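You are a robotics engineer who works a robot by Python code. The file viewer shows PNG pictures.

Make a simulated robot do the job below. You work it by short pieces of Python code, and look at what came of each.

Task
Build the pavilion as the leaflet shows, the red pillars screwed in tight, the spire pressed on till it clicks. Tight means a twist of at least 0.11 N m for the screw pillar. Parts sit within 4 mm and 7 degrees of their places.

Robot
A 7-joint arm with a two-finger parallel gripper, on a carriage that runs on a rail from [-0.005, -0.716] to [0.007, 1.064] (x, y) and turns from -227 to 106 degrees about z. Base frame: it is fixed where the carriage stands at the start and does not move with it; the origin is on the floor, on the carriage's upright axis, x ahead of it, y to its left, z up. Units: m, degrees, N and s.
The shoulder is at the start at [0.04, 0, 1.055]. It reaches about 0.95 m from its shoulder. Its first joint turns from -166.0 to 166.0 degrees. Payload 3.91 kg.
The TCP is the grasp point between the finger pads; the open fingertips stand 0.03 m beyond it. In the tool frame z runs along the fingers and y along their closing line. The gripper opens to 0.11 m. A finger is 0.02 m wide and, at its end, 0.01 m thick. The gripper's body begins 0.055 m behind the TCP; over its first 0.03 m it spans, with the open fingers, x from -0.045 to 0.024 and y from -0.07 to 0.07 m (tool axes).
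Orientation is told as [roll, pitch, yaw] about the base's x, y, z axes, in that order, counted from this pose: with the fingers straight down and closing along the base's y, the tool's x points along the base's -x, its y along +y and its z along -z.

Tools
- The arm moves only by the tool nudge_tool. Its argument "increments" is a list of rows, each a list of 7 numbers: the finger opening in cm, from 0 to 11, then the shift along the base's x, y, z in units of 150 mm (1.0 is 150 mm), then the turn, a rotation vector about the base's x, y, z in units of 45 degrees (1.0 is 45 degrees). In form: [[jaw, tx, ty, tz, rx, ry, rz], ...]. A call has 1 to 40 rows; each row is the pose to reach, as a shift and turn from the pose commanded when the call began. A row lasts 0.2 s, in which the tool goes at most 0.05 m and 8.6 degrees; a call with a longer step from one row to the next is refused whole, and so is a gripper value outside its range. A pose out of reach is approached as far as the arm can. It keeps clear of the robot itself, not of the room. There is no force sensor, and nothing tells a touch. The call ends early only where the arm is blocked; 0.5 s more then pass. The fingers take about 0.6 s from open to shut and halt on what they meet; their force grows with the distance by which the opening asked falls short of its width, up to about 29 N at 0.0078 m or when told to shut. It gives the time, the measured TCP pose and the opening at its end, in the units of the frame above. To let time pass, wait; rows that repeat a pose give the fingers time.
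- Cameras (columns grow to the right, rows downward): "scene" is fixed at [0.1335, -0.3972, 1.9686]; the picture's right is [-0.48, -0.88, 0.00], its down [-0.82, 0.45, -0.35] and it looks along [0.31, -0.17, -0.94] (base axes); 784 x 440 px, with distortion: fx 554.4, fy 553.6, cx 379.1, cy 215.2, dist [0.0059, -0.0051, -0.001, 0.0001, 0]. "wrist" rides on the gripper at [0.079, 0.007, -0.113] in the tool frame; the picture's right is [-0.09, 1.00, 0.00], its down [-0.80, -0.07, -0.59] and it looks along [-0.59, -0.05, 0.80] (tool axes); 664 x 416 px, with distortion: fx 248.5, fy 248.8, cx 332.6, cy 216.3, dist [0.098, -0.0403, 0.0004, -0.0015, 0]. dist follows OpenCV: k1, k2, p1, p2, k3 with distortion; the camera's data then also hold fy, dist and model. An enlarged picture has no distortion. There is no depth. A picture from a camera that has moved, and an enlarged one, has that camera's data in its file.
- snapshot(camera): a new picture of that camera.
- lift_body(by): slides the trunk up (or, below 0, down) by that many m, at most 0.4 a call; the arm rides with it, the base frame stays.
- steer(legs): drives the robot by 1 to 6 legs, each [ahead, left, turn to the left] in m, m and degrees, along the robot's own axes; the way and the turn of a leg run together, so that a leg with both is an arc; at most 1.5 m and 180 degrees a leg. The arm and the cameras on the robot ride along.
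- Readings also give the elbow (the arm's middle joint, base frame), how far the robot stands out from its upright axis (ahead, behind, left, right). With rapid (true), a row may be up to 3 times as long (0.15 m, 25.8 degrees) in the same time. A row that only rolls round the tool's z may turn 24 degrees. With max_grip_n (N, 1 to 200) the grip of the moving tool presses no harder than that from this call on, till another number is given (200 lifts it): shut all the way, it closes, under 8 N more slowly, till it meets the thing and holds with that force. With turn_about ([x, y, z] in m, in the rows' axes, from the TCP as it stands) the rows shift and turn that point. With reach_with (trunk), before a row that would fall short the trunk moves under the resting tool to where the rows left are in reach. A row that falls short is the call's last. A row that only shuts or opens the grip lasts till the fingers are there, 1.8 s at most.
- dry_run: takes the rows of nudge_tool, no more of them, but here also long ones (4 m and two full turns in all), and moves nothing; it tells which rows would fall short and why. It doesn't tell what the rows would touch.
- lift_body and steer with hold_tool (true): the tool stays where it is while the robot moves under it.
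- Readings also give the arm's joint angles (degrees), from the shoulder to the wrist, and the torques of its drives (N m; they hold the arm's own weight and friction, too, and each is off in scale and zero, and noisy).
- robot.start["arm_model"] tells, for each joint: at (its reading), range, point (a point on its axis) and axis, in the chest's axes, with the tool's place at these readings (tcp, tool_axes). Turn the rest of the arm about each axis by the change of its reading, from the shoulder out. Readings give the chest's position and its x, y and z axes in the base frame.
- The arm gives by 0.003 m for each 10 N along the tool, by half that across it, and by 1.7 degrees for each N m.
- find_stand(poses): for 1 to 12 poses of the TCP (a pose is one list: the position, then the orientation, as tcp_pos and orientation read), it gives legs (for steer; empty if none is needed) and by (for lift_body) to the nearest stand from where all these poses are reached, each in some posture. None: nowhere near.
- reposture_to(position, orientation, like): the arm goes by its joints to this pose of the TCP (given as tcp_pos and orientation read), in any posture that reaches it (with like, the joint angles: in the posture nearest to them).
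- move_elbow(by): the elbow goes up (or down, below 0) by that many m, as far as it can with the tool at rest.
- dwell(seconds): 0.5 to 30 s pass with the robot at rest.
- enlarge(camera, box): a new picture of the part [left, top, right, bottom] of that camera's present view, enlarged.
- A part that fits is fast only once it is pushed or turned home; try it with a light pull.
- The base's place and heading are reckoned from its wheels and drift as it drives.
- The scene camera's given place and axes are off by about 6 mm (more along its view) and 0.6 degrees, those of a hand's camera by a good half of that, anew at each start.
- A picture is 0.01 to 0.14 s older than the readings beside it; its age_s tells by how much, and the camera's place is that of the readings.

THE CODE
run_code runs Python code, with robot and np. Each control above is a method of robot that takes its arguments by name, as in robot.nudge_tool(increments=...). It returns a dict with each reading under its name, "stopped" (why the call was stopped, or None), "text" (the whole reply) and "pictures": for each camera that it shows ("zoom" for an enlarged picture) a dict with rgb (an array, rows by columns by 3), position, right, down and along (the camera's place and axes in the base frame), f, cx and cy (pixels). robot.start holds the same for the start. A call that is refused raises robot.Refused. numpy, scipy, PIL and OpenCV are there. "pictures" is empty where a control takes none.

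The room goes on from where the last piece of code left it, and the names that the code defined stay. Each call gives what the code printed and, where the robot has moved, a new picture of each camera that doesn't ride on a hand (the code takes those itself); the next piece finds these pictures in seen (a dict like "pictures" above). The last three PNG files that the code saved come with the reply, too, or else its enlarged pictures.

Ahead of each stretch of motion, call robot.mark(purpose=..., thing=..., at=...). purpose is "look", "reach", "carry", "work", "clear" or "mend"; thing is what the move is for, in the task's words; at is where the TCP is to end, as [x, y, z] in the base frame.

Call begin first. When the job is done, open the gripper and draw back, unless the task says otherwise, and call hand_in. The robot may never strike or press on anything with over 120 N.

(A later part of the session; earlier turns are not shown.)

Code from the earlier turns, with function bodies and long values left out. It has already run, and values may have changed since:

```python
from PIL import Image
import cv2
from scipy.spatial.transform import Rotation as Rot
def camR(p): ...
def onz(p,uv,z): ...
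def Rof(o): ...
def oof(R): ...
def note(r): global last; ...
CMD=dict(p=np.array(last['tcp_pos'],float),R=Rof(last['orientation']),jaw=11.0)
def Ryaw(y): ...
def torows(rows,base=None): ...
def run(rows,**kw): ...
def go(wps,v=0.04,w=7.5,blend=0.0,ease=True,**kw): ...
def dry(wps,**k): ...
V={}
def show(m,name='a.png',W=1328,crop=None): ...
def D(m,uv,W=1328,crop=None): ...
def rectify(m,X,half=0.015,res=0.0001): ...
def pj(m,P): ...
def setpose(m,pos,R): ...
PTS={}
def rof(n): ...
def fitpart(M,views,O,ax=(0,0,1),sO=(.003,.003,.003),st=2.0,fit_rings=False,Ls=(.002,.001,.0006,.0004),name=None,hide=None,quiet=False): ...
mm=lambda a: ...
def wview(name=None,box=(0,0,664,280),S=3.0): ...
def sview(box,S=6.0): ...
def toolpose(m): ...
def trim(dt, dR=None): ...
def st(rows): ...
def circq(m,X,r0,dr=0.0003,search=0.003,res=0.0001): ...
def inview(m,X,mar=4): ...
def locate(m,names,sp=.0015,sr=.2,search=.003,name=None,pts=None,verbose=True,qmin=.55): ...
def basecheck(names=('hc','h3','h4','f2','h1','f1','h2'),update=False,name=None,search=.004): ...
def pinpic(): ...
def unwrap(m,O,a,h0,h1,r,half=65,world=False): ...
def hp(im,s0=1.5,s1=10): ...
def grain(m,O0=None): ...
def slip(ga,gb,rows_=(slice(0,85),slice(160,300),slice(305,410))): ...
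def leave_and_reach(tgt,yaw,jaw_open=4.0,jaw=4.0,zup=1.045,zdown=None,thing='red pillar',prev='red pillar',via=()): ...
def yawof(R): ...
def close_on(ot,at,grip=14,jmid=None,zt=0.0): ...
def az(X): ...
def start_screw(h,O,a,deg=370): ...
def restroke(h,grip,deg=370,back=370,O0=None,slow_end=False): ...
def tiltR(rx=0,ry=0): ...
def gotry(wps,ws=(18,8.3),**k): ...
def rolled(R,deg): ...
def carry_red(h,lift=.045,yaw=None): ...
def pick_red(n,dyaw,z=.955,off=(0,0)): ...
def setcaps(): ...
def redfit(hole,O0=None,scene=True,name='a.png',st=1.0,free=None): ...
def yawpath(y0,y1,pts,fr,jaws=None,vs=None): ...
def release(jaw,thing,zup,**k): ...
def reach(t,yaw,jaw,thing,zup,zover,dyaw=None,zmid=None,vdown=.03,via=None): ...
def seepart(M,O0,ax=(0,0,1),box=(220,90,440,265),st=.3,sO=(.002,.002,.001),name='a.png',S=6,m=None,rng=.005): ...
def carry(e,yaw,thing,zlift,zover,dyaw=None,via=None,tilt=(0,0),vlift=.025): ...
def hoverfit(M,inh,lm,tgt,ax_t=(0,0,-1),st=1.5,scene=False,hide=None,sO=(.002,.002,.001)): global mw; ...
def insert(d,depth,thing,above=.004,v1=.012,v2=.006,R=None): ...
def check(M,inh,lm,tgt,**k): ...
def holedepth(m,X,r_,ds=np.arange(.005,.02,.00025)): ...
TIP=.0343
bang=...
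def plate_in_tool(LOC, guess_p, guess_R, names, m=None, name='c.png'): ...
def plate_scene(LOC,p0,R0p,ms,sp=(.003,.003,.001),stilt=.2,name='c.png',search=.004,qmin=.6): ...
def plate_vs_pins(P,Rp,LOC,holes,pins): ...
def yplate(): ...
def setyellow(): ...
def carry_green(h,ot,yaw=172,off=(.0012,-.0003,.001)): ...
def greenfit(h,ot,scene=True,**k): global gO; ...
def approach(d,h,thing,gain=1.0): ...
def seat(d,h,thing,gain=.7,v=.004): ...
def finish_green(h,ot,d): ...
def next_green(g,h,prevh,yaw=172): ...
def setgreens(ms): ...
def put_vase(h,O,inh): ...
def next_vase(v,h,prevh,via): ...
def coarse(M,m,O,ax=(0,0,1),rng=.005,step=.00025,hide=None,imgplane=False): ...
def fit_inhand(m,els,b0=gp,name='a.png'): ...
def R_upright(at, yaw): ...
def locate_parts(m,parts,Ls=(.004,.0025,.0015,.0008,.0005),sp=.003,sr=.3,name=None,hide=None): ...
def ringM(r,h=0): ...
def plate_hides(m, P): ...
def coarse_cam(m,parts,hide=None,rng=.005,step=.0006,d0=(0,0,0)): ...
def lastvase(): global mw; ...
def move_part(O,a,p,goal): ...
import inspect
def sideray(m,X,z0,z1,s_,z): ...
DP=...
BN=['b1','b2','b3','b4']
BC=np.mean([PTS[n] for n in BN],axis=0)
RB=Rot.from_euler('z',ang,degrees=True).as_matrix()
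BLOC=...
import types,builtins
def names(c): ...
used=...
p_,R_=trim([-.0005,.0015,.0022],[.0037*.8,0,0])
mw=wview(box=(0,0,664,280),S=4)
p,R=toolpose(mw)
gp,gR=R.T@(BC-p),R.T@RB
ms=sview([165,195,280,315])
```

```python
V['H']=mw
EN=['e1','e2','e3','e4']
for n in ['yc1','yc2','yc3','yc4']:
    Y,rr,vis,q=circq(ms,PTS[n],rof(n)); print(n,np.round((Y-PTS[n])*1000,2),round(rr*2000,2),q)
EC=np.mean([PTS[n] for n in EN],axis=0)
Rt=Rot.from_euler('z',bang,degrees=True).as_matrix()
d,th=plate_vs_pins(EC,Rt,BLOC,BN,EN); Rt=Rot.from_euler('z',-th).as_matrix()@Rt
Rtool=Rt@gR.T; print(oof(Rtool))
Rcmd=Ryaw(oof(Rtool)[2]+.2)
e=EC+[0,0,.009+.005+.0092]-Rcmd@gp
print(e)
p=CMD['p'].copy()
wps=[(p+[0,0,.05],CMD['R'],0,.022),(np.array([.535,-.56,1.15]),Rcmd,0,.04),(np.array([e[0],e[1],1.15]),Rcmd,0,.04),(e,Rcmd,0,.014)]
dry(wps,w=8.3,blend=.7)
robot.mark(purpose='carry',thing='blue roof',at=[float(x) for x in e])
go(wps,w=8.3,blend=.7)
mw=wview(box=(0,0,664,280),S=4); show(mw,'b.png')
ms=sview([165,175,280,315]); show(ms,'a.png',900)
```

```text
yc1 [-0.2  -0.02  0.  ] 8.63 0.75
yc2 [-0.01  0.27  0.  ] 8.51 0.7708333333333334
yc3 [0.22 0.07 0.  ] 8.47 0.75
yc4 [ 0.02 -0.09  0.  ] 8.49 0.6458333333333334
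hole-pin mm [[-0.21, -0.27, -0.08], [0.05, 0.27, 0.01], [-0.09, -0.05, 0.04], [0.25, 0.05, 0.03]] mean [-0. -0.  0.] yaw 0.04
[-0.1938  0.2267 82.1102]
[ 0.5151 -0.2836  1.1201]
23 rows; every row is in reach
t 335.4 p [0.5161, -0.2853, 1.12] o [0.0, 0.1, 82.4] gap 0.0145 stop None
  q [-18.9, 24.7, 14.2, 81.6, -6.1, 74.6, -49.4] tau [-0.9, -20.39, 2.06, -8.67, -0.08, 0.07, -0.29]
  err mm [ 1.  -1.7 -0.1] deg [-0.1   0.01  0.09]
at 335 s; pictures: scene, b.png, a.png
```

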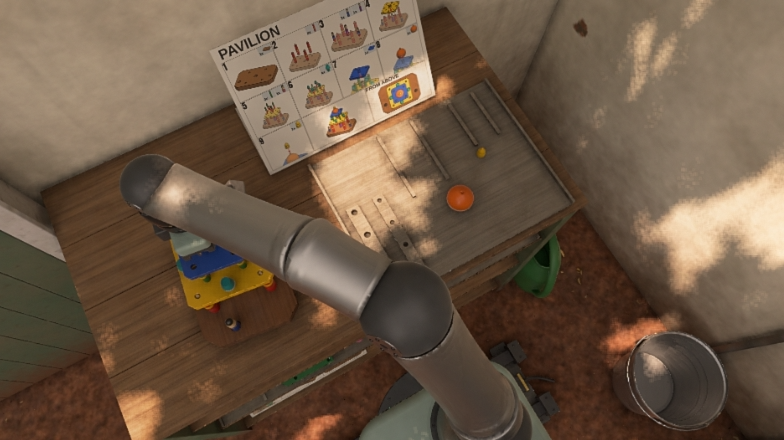

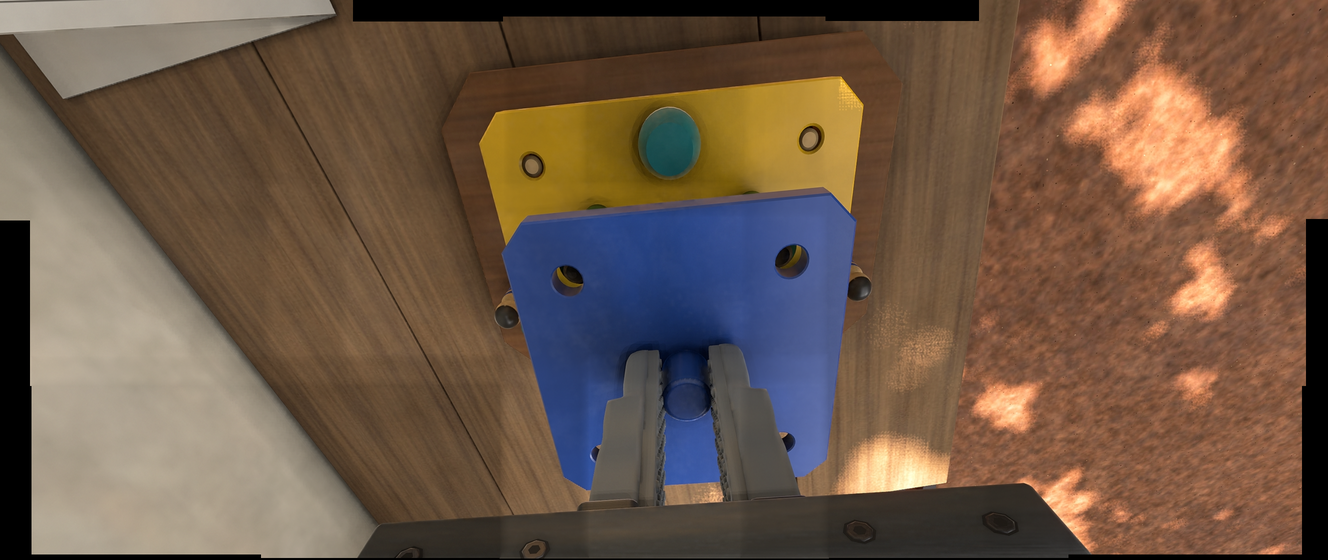

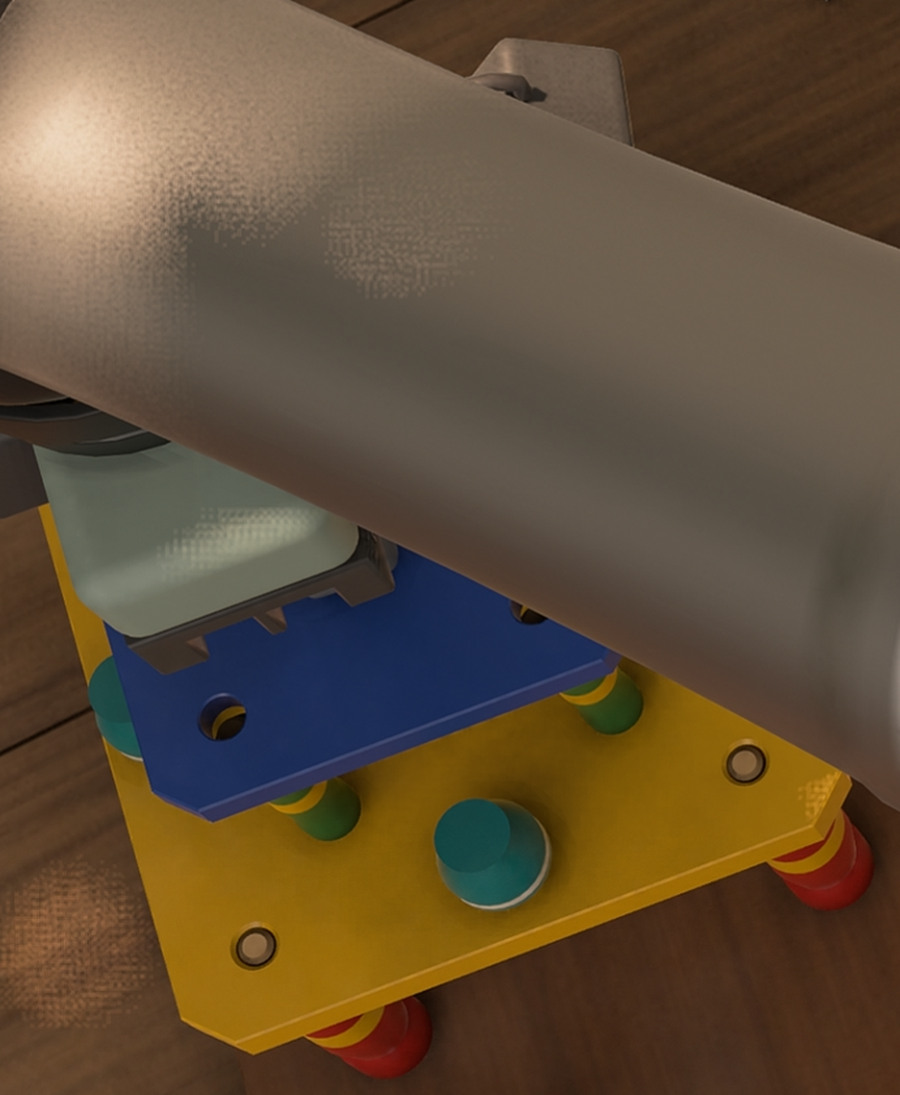

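```python
PTS['v5']=np.array([.506735,-.343548,.98776+.0416])
def roofmeasure(name='c.png'):
    global mw,gp,gR
    mw=wview(box=(0,0,664,280),S=4)
    gp,gR,_=plate_in_tool(BLOC,gp,gR,['b1','b4'],m=mw,name=None)
    print('in tool',np.round(gp*1000,2))
    locate(mw,['yc1','yc2','v5'],name=name,search=.004,sp=.003,sr=.25)
    p,R=toolpose(mw); P,Rp=p+R@gp,R@gR
    print('tool',p,oof(R),'roof',P,np.round(Rot.from_matrix(Rp).as_euler('xyz',degrees=True),2))
    d,th=plate_vs_pins(P,Rp,BLOC,BN,EN)
    ms=sview([165,195,280,315]); 
    for n in ['b2','b1']:
        X=P+Rp@BLOC[n]; Y,rr,vis,q=circq(ms,X,rof(n),search=.003); print('scene',n,np.round((Y-X)*1000,2),round(rr*2000,2),round(q,2))
    return P,Rp,d,th,ms
P,Rp,d,th,ms=roofmeasure()
show(mw,'b.png',crop=(900,250,1800,700))
```

```text
locate d [-0.   -0.05  0.1 ] [-0.01  0.01 -0.03] {'b1': 0.0, 'b4': 0.0}
in tool [-1.8   0.09 37.77]
locate d [-2.54  1.16  1.46] [-0.43 -0.46  0.03] {'yc1': 0.03, 'yc2': 0.03, 'v5': 0.07}
tool [ 0.5137 -0.2845  1.1194] [-0.3393  0.4909 82.5315] roof [ 0.5141 -0.2831  1.0816] [-0.26 -0.15 -7.21]
hole-pin mm [[-1.23, -1.72, 22.32], [-1.46, -1.11, 22.1], [-1.54, -0.94, 22.31], [-0.71, -0.91, 22.61]] mean [-1.23 -1.17 22.33] yaw 0.45
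scene b2 [ 0.47 -0.45  0.  ] 9.52 0.85
scene b1 [ 0.18 -0.42  0.  ] 9.44 0.38
at 335 s; pictures: c.png, b.png
```

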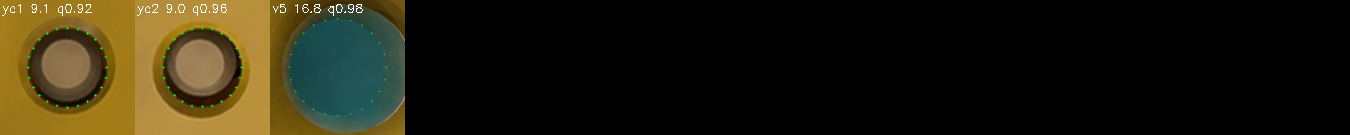

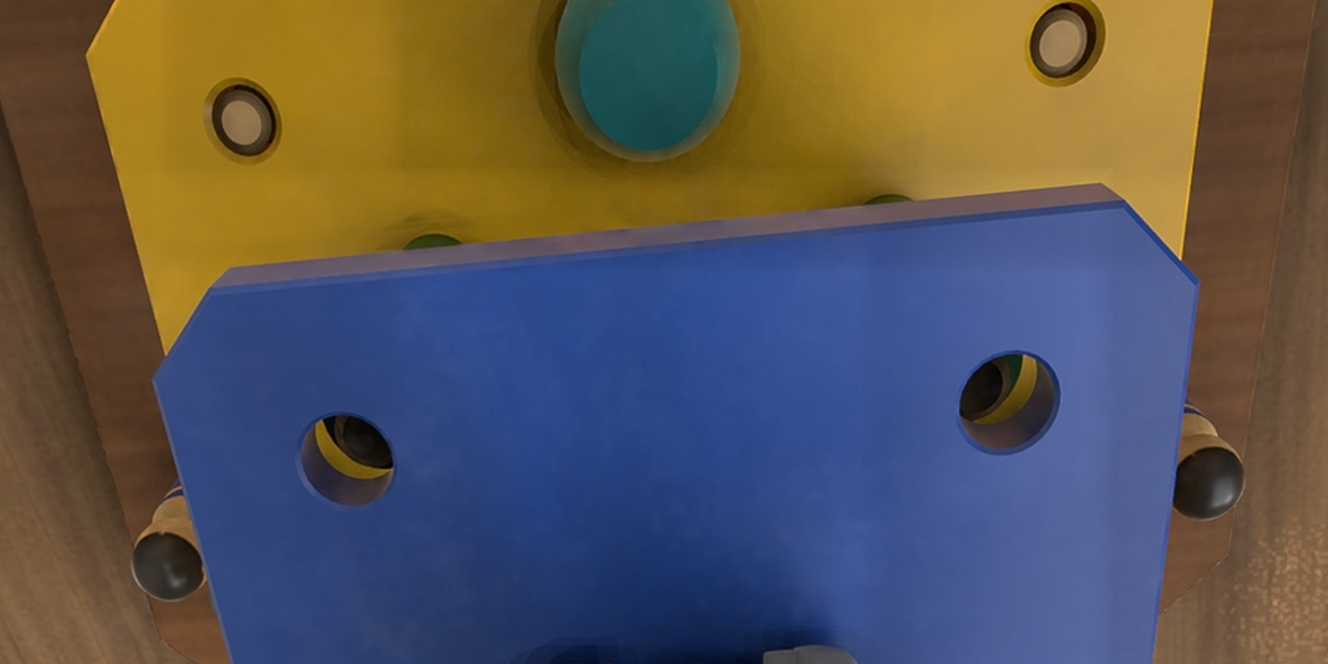

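```python
def pinlook(name='a.png',gain=4):
    m=wview(box=(265,110,415,170),S=6); setpose(m,mw['position'],camR(mw))
    m2=dict(m); m2['rgb']=np.clip(255*(m['rgb']/255.*gain)**.8,0,255).astype(np.uint8); ims=[]
    for n in ['e1','e2']:
        X=PTS[n]+[0,0,.009]; im=rectify(m2,X,.008,.00003).copy(); N=im.shape[0]
        for (h,r,c) in [(.009,.003,(0,255,0)),(.008,.004,(0,255,255)),(0,.007,(255,0,255))]:
            th_=np.linspace(0,2*np.pi,36,endpoint=False); Q=PTS[n]+np.stack([r*np.cos(th_),r*np.sin(th_),np.full(36,h)],1)
            Q=m['position']+(Q-m['position'])*((X[2]-m['position'][2])/(Q[:,2:]-m['position'][2]))
            for q_ in Q: cv2.circle(im,(int(round((N-1)/2-(q_[1]-X[1])/.00003)),int(round((N-1)/2-(q_[0]-X[0])/.00003))),1,c,-1)
        ims.append(im)
    Image.fromarray(np.hstack(ims)).save(name); return m2
m2=pinlook()
```

```text
at 335 s; pictures: a.png
```

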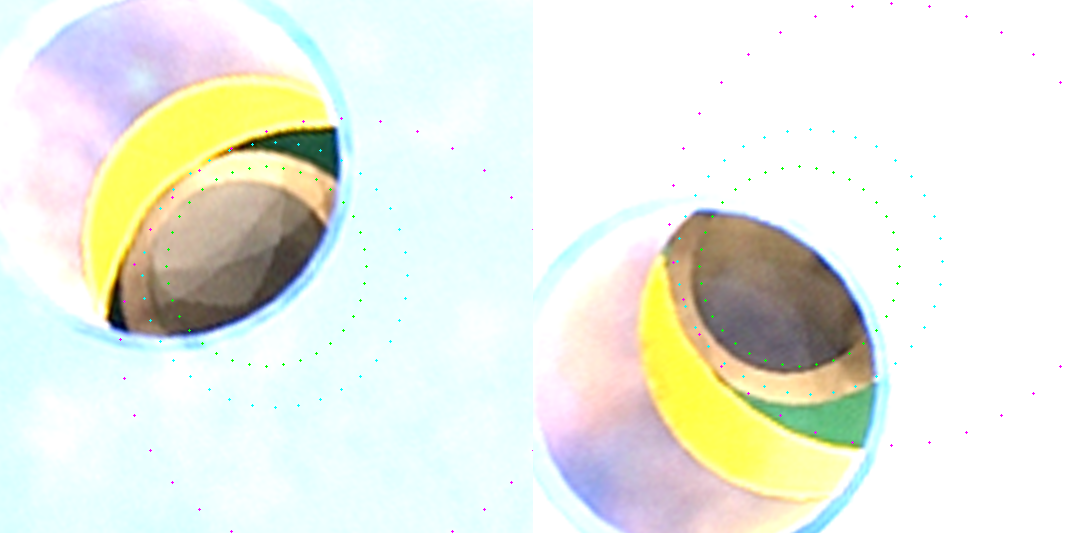

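```python
e=CMD['p']+[.0007,.0013,-.0025]; Rn=Rot.from_euler('z',-.4,degrees=True).as_matrix()@CMD['R']
robot.mark(purpose='carry',thing='blue roof',at=[float(x) for x in e])
go([(e,Rn,0)],v=.004)
P,Rp,d,th,ms=roofmeasure(None); m2=pinlook()
```

```text
t 336.0 p [0.5179, -0.2838, 1.1186] o [0.1, 0.1, 82.1] gap 0.0145 stop None
  q [-19.0, 25.0, 14.1, 81.5, -6.2, 74.4, -48.7] tau [-1.13, -20.8, 2.45, -8.45, -0.08, -0.04, -0.24]
  err mm [ 2.1 -1.5  1. ] deg [-0.09  0.11  0.19]
locate d [-0.   -0.    0.01] [ 0.   -0.    0.01] {'b1': 0.0, 'b4': 0.0}
in tool [-1.8   0.07 37.79]
locate d [-2.79  0.53  0.94] [-0.51 -0.44 -0.03] {'yc1': 0.03, 'yc2': 0.03, 'v5': 0.07}
tool [ 0.5149 -0.2832  1.1171] [-0.3301  0.5067 81.9964] roof [ 0.5152 -0.2818  1.0793] [-0.27 -0.14 -7.76]
hole-pin mm [[-0.35, -0.09, 20.07], [0.07, 0.44, 19.84], [-0.09, -0.03, 20.04], [0.09, 0.08, 20.35]] mean [-0.07  0.1  20.07] yaw -0.09
scene b2 [ 0.75 -0.46  0.  ] 9.53 0.85
scene b1 [ 0.53 -0.65  0.  ] 9.64 0.35
at 336 s; pictures: scene, a.png
```

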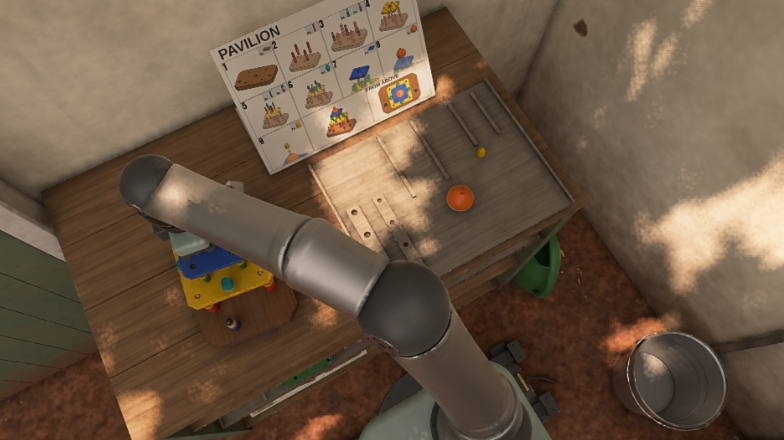

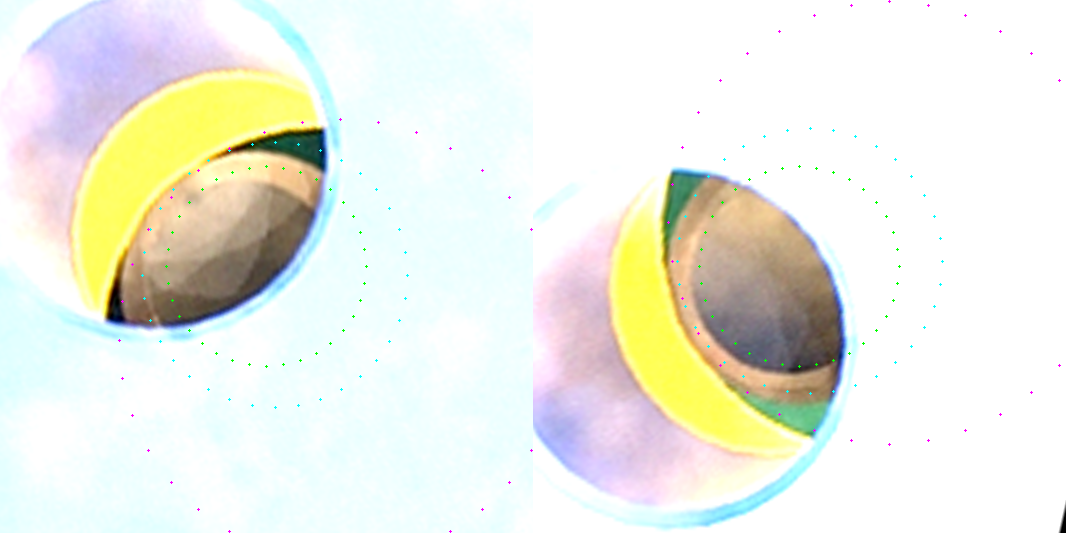

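```python
e=CMD['p']+[-.0002,.0002,-.0103]
robot.mark(purpose='carry',thing='blue roof',at=[float(x) for x in e])
go([(e,None,0)],v=.003)
P,Rp,d,th,ms=roofmeasure(None); m2=pinlook(gain=2); show(ms,'b.png',900); show(mw,'c.png',crop=(900,250,1800,1000))
```

```text
t 337.5 p [0.5174, -0.2837, 1.1091] o [0.1, 0.1, 82.1] gap 0.0145 stop None
  q [-19.0, 25.3, 14.0, 82.6, -6.3, 73.0, -48.6] tau [-1.01, -21.01, 2.52, -8.22, -0.07, -0.06, -0.25]
  err mm [ 1.8 -1.6  1.8] deg [-0.09  0.11  0.19]
locate d [-0.01 -0.05  0.17] [ 0.01  0.   -0.01] {'b1': 0.0, 'b4': 0.0}
in tool [-1.84  0.06 37.96]
locate d [-2.03  0.9   0.12] [-0.47 -0.43  0.07] {'yc1': 0.03, 'yc2': 0.03, 'v5': 0.07}
tool [ 0.5149 -0.283   1.1075] [-0.3337  0.5242 82.017 ] roof [ 0.5153 -0.2815  1.0695] [-0.29 -0.15 -7.73]
hole-pin mm [[-0.29, 0.15, 10.27], [0.1, 0.68, 10.0], [-0.06, 0.24, 10.21], [0.16, 0.35, 10.55]] mean [-0.02  0.36 10.26] yaw -0.07
scene b2 [ 1.03 -0.27  0.  ] 9.26 0.73
scene b1 [ 0.46 -0.43  0.  ] 9.51 0.38
at 338 s; pictures: scene, a.png, b.png, c.png
```

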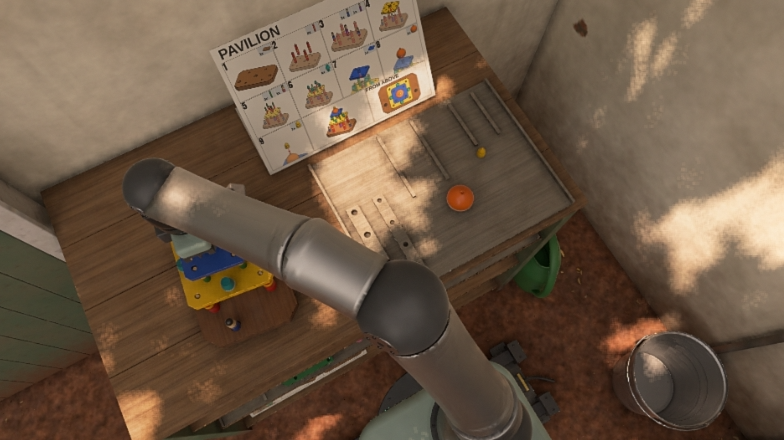

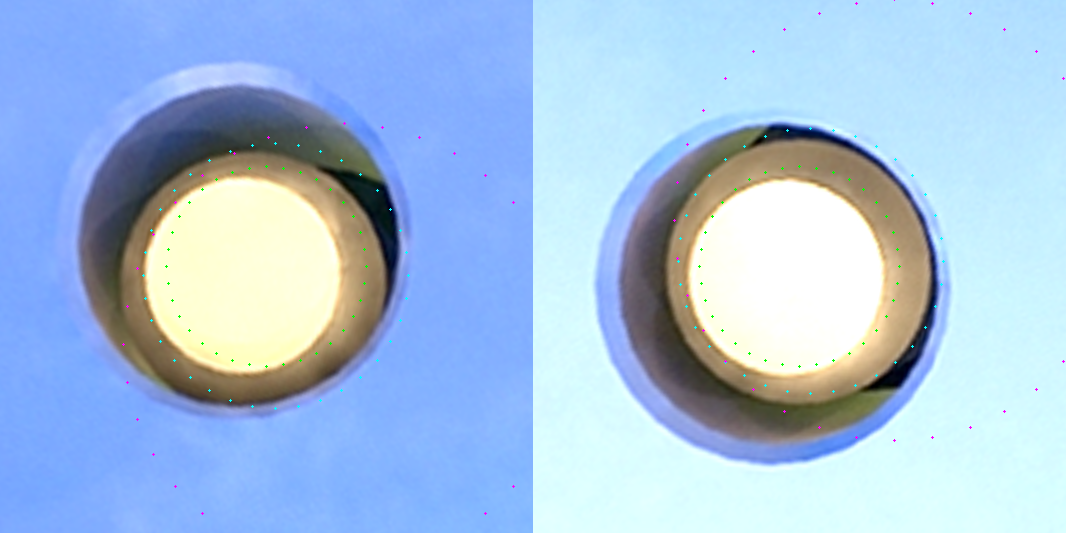

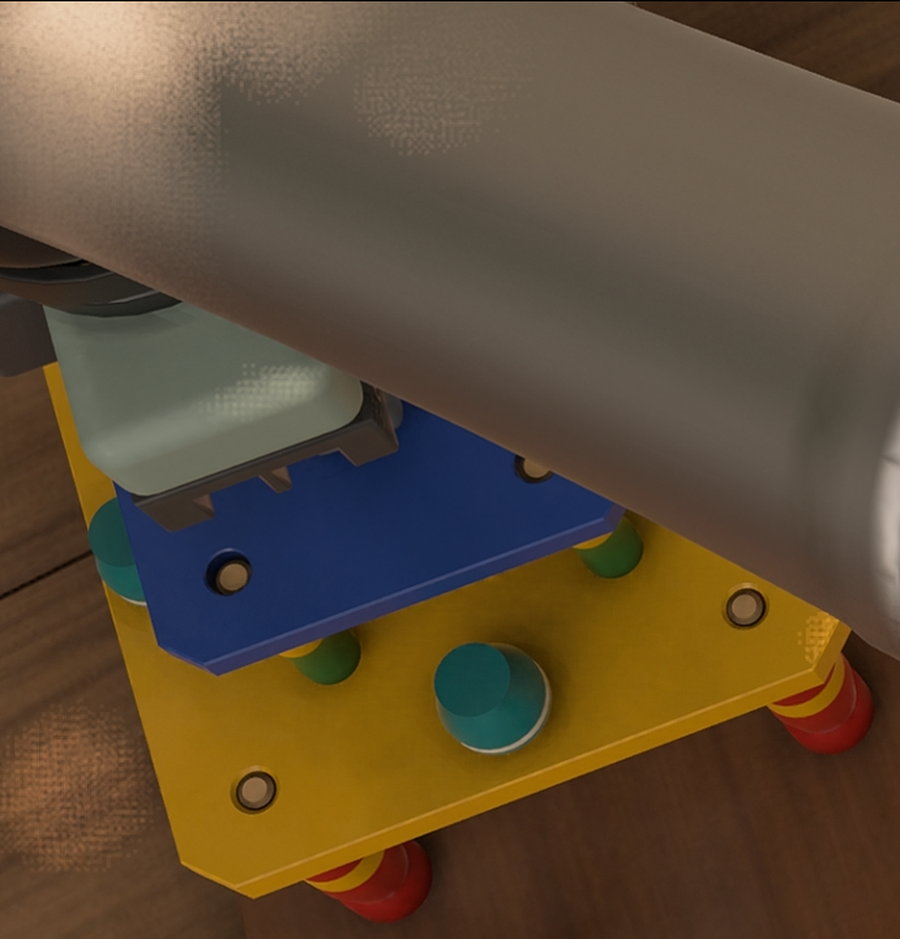

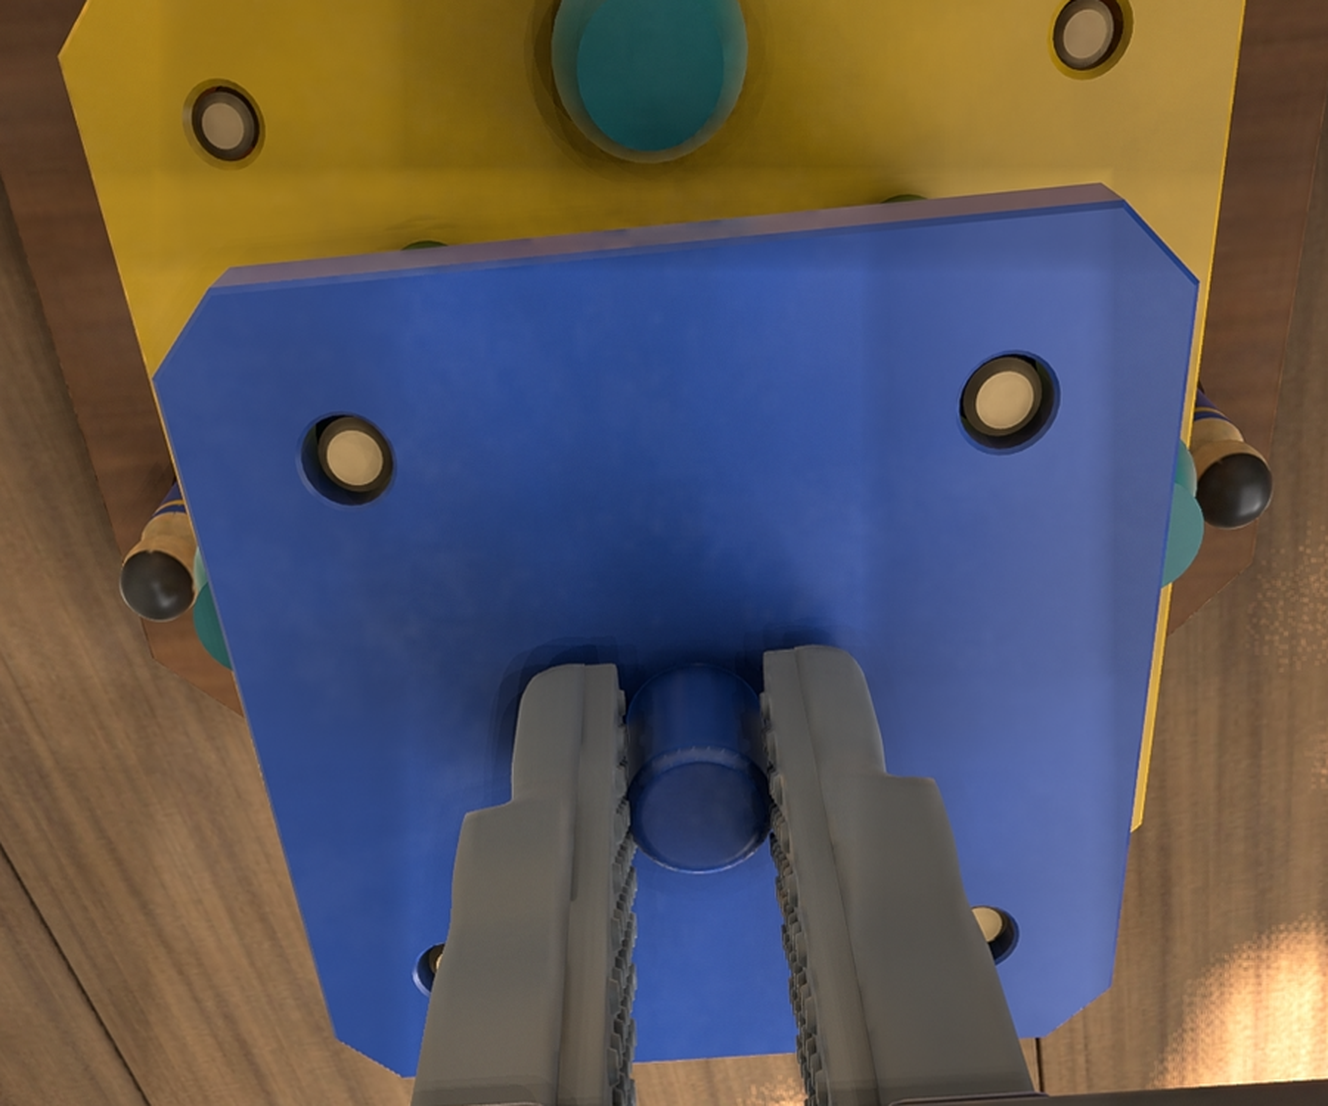

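```python
e=CMD['p']+[-.0002,0,-.0008]
robot.mark(purpose='clear',thing='blue roof',at=[float(x) for x in e])
run([(e,CMD['R'],0.0),(e,CMD['R'],2.4),(e,CMD['R'],3.4),(e,CMD['R'],3.4)])
P,Rp,d,th,ms=roofmeasure(None)
V['I']=mw
V['S3']=sview([430,130,500,220]); show(V['S3'],'a.png',700)
show(V['B'],'b.png'); show(V['C'],'c.png')
```

```text
t 338.8 p [0.5174, -0.2837, 1.1091] o [0.1, 0.1, 82.1] gap 0.0338 stop None
  q [-19.0, 25.3, 14.0, 82.6, -6.3, 73.0, -48.6] tau [-0.86, -20.74, 2.78, -8.29, -0.07, 0.04, -0.19]
  err mm [ 2.  -1.6  2.6] deg [-0.09  0.11  0.19]
locate d [ 0.   -0.17  0.79] [ 0.06 -0.01 -0.08] {'b1': 0.0, 'b4': 0.0}
in tool [-1.86  0.21 38.84]
locate d [-2.    0.94  0.03] [-0.47 -0.42  0.06] {'yc1': 0.03, 'yc2': 0.03, 'v5': 0.07}
tool [ 0.5149 -0.283   1.1074] [-0.3276  0.5192 82.0145] roof [ 0.5151 -0.2815  1.0685] [-0.35 -0.14 -7.65]
hole-pin mm [[-0.37, 0.18, 9.34], [-0.08, 0.73, 9.01], [-0.23, 0.37, 9.21], [0.08, 0.47, 9.61]] mean [-0.15  0.44  9.29] yaw 0.01
scene b2 [ 0.79 -0.36  0.  ] 9.45 0.79
scene b1 [ 0.29 -0.14  0.  ] 9.0 0.33
at 339 s; pictures: scene, a.png, b.png, c.png
```

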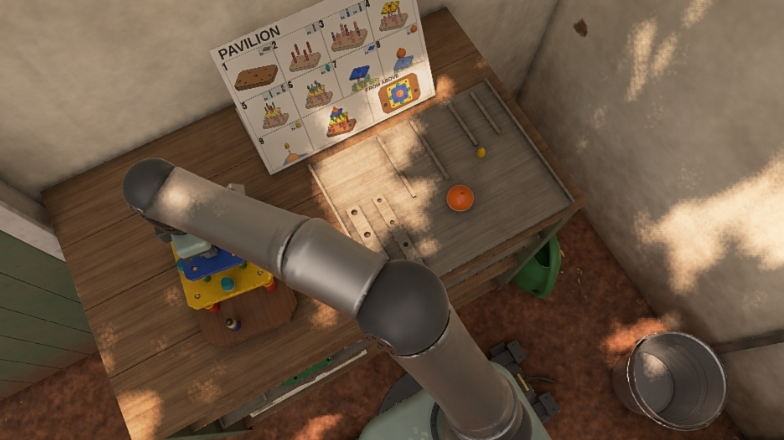

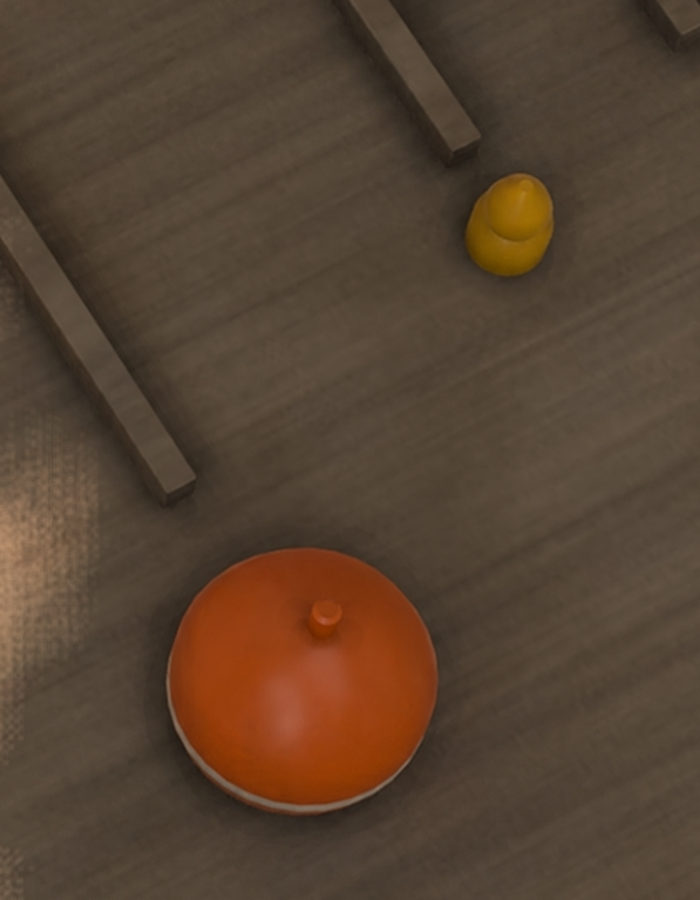

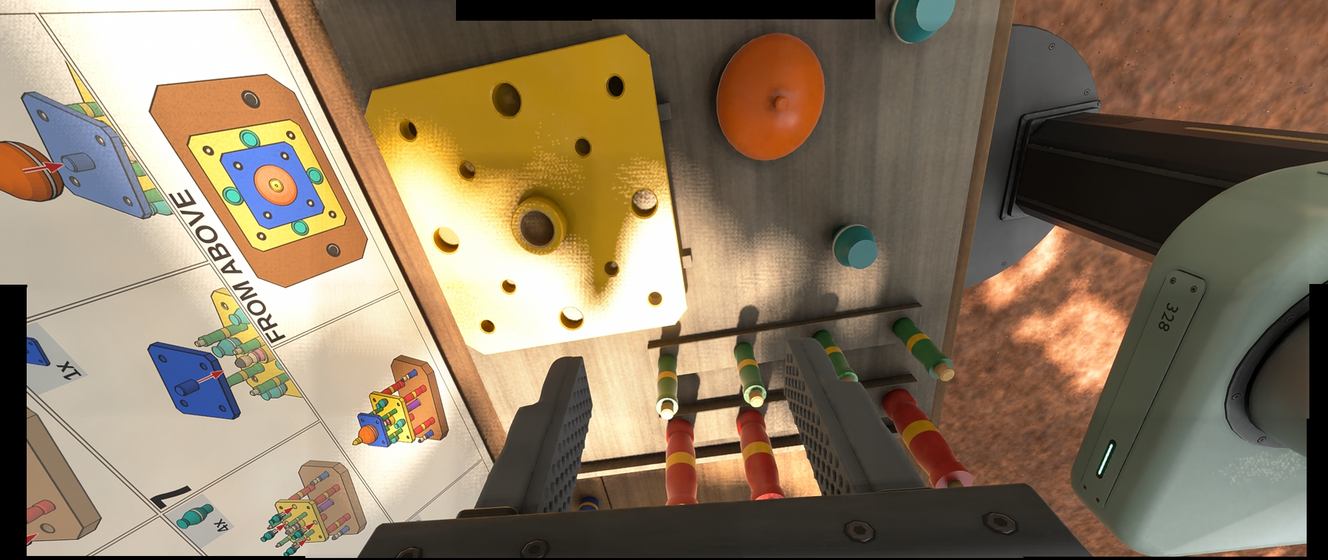

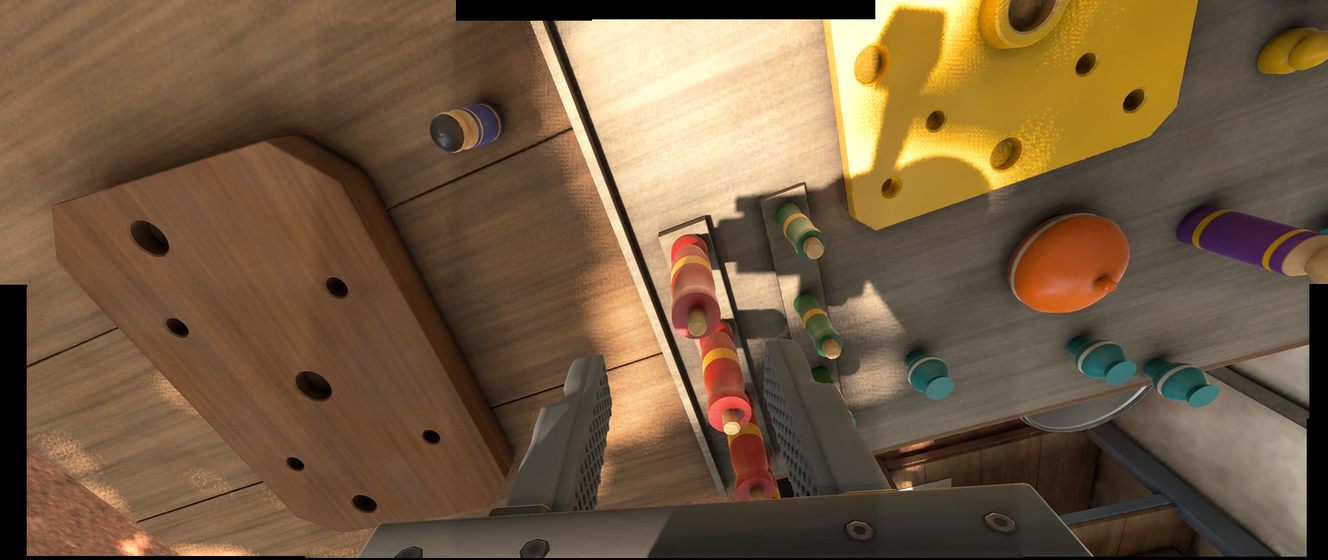

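```python
DOM=dict(prof=mm([(0,20),(9,27.9),(20,27.9),(32,21),(42,9),(45.5,3),(53.5,3),(54.5,2),(54.6,0)]),rings=mm([(11.2,28),(15.1,28),(53.5,3),(54.5,2),(45.5,3)]),sil=mm([(47,53,3,3)]))
O0=np.array([DP[0],DP[1],.8645])
Od,a,M_=fitpart(DOM,[V['C'],V['G'],V['S3']],O0,sO=(.001,.001,.00002),st=.05,fit_rings=True,name='a.png',Ls=(.0015,.001,.0006,.0004))
def hull(m,O,hs,rmax,thr):
    im=m['rgb'].astype(float); mask=thr(im).astype(np.uint8); mask=cv2.morphologyEx(mask,cv2.MORPH_CLOSE,np.ones((31,31),np.uint8))
    out=[]; th_=np.linspace(0,2*np.pi,120,endpoint=False)
    for h in hs:
        best=0
        for r in np.arange(rmax,0,-.0001):
            uv=pj(m,O+np.stack([r*np.cos(th_),r*np.sin(th_),np.full(120,h)],1)).round().astype(int)
            ok=(uv[:,0]>=0)&(uv[:,0]<mask.shape[1])&(uv[:,1]>=0)&(uv[:,1]<mask.shape[0])
            if mask[uv[ok,1],uv[ok,0]].mean()>.9: best=r;break
        out.append(best)
    return np.array(out)
hs=np.arange(0,.048,.002)
for k in ['C','G','S3']:
    print(k,np.round(hull(V[k],Od,hs,.031,lambda im:(im[...,0]>1.7*im[...,2]+5))*1000,1).tolist())
```

```text
O [ 429.1886 -760.6669  864.5003] ax(deg) [-0.   0.  57.3] sd [0.03 0.03 0.02] [0.04 0.04]
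[[11.54, 27.99], [15.66, 28.02], [54.18, 3.03], [55.16, 2.0], [46.11, 2.96]]
C [23.4, 24.8, 26.0, 26.9, 27.6, 28.1, 28.2, 28.2, 28.2, 28.3, 28.2, 27.9, 27.3, 26.7, 25.8, 24.8, 23.4, 21.8, 19.9, 18.0, 16.2, 14.5, 12.5, 10.7]
G [24.8, 25.4, 26.0, 26.6, 27.1, 27.5, 27.6, 27.8, 28.0, 28.2, 28.1, 27.8, 27.2, 26.3, 25.5, 24.6, 23.3, 21.4, 19.4, 17.3, 15.3, 13.1, 11.1, 9.1]
S3 [24.7, 25.5, 26.2, 26.9, 27.5, 28.1, 28.4, 28.6, 28.6, 28.6, 28.5, 28.1, 27.4, 26.7, 25.8, 24.9, 24.1, 23.2, 22.4, 21.5, 20.6, 19.7, 18.8, 17.9]
at 339 s; pictures: a.png
```

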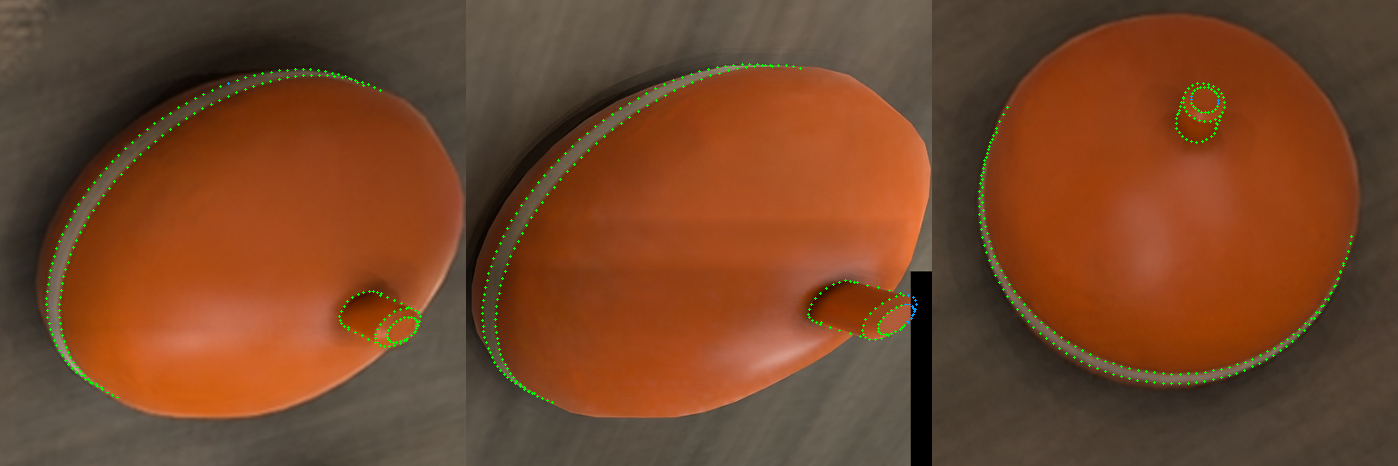

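```python
DOM=dict(prof=mm([(0,20),(9,27.9),(20,27.9),(32,22.5),(42,9),(46,3),(54,3),(55,2),(55.1,0)]),rings=mm([(11.5,28),(15.6,28),(54.1,3),(55.1,2),(46.1,2.98)]),sil=mm([(47,53,3,3)]))
for uv in [(160,497),(195,480),(445,152),(480,138)]:
    print(np.round(onz(V['S3'],D(V['S3'],uv,700),.8725),4))
```

```text
[ 0.4822 -0.7594  0.8725]
[ 0.4819 -0.768   0.8725]
[ 0.5223 -0.8577  0.8725]
[ 0.5214 -0.8663  0.8725]
at 339 s; pictures: none, as the robot has not moved
```

```python
Rg=CMD['R'].copy(); p=CMD['p'].copy()
t=Od+[0,0,.0065+TIP]-Rg@np.array([-.001,0,0])-np.array([.001,-.001,0])
wps=[(p+[0,0,.04],Rg,3.4,.028),(np.array([.485,-.47,1.135]),Rg,6.0,.045),(np.array([t[0],t[1],.995]),Rg,7.0,.045),(t,Rg,7.0,.022)]
dry(wps,w=8.3,blend=.7)
robot.mark(purpose='reach',thing='orange dome',at=[float(x) for x in t])
go(wps,w=8.3,blend=.7)
m,ot,at=seepart(DOM,Od,box=(220,90,450,265)); V['J']=m
mw=wview(box=(0,0,664,280),S=4); show(mw,'b.png'); V['K']=mw
ms=sview([165,195,280,315]); show(ms,'c.png',900); V['S4']=ms
```

```text
20 rows; every row is in reach
t 343.1 p [0.4304, -0.7626, 0.9051] o [0.3, -0.2, 82.1] gap 0.0703 stop None
  q [23.9, 26.9, -5.5, 116.6, 4.2, 37.1, -114.6] tau [-1.1, -19.41, 0.38, -5.92, -0.09, -0.02, -0.18]
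  err mm [ 2.4 -1.9 -0.2] deg [0.24 0.27 0.19]
O [ 428.7315 -761.2478  863.6624] ax(deg) [-0.14 -0.04 57.3 ] sd [0.03 0.03 0.22] [0.19 0.05]
in tool [-2.09  0.01 40.3 ] [   -1.3     6.3 -1000. ]
at 343 s; pictures: scene, a.png, b.png, c.png
```

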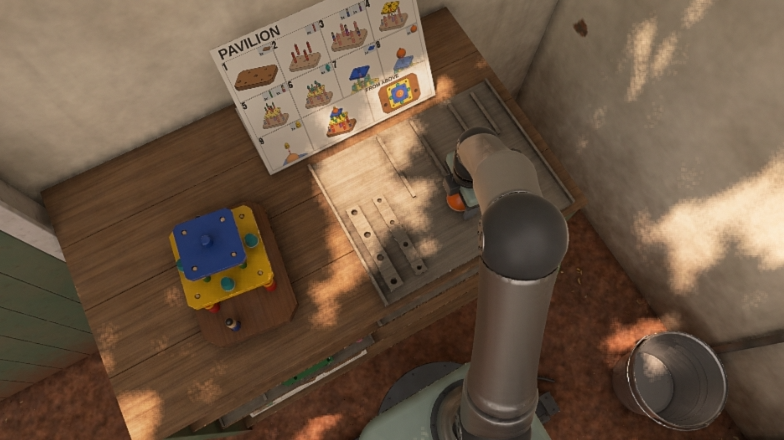

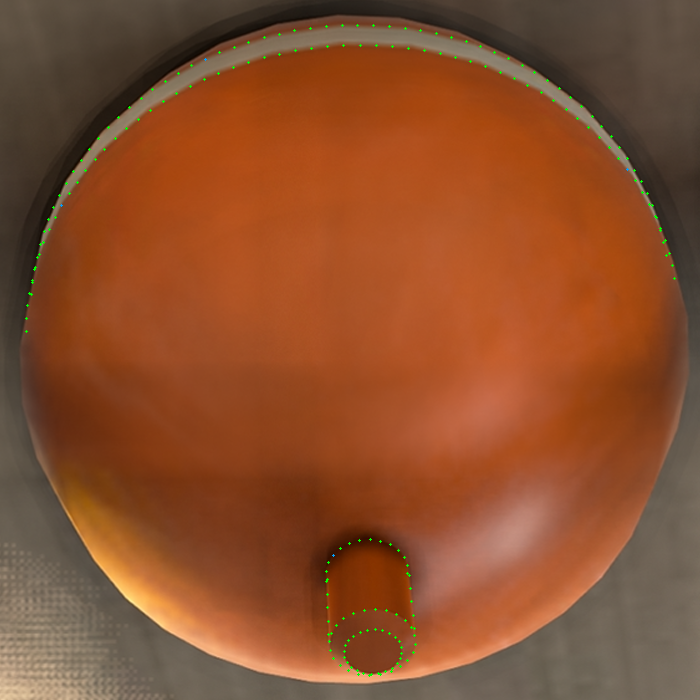

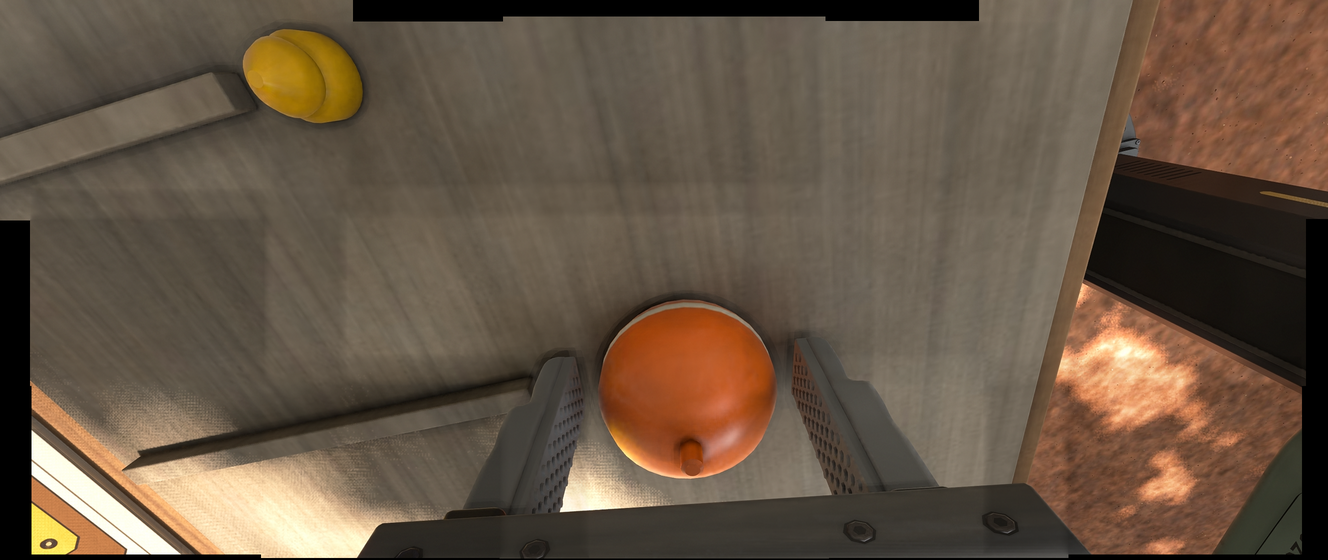

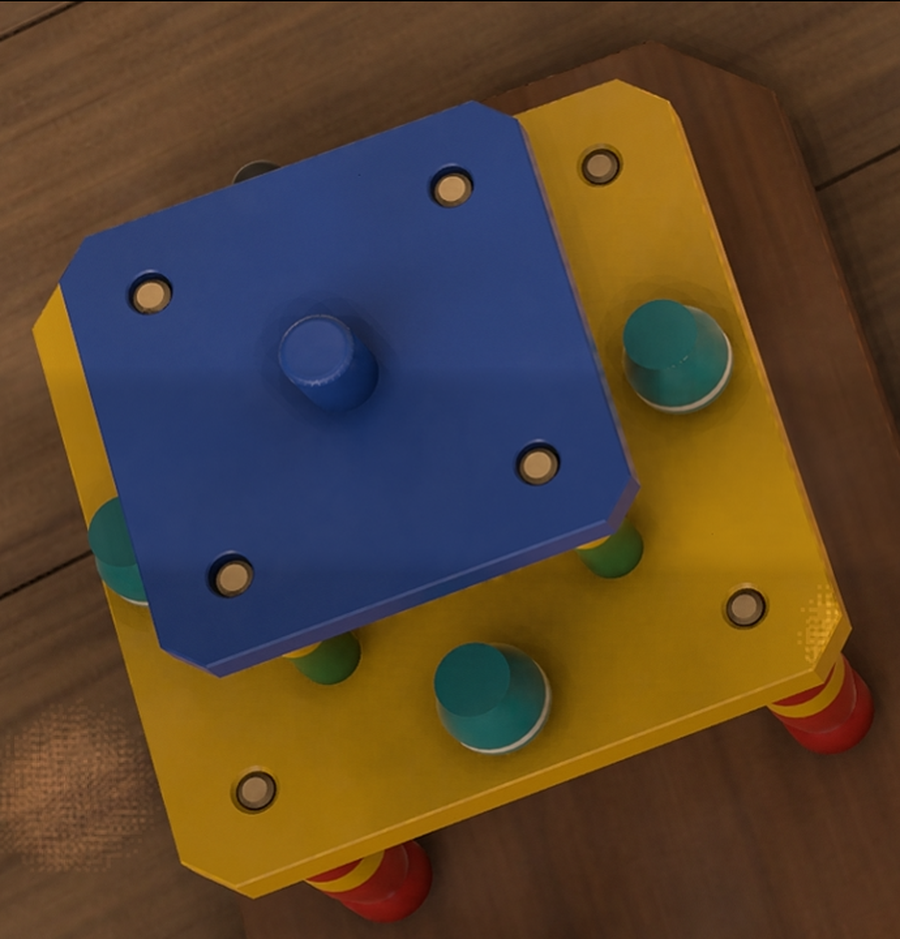

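```python
robot.mark(purpose='reach',thing='orange dome',at=[float(x) for x in CMD['p']])
run([(CMD['p'],CMD['R'],6.2),(CMD['p'],CMD['R'],0.0)],max_grip_n=20)
m,ot,at=seepart(DOM,Od,box=(220,90,450,265))
RP_,RR_=plate_scene(BLOC,np.array([EC[0],EC[1],1.0684]),Rt,V['S4'],sp=(.002,.002,.00002),stilt=.02,search=.002,qmin=.5)
print(RP_,Rot.from_matrix(RR_).as_euler('xyz',degrees=True)); plate_vs_pins(RP_,RR_,BLOC,BN,EN)
PEG=dict(prof=mm([(0,8),(18.9,8),(19.8,7),(19.9,0)]),rings=mm([(0,8),(18.9,8),(19.8,7.04)]),sil=mm([(1,18,8,8)]))
Op,a,_=fitpart(PEG,[V['S4']],RP_+[0,0,.0006],sO=(.001,.001,.00002),st=.05,name='b.png',Ls=(.001,.0006,.0004))
```

```text
t 344.3 p [0.43, -0.7624, 0.9055] o [0.1, -0.1, 82.1] gap 0.0552 stop None
  q [23.9, 26.7, -5.5, 116.7, 4.2, 36.9, -114.6] tau [-0.87, -19.08, 0.42, -6.08, -0.06, 0.0, -0.23]
  err mm [ 2.  -1.7  0.2] deg [0.11 0.09 0.19]
O [ 428.8972 -760.7966  863.6551] ax(deg) [-0.2  -0.01 57.3 ] sd [0.03 0.03 0.22] [0.19 0.05]
in tool [-2.15 -0.05 40.58] [   -1.2     5.7 -1000. ]
d [ 0.52 -0.04  0.  ] [-0.    0.   -0.14] sd [0.03 0.02 0.02] {'b1': 0.09, 'b2': 0.05, 'b3': 0.01, 'b4': 0.07}
[ 0.5158 -0.2819  1.0684] [-0.0013  0.0044 -7.7998]
hole-pin mm [[0.22, -0.19, 9.08], [0.69, 0.33, 9.16], [0.52, -0.2, 9.19], [0.65, -0.08, 9.18]] mean [ 0.52 -0.04  9.16] yaw -0.14
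O [ 515.9243 -281.9576 1069.0002] ax(deg) [ 0.   0.  57.3] sd [0.05 0.04 0.02] [0.05 0.05]
at 344 s; pictures: scene, a.png, c.png, b.png
```

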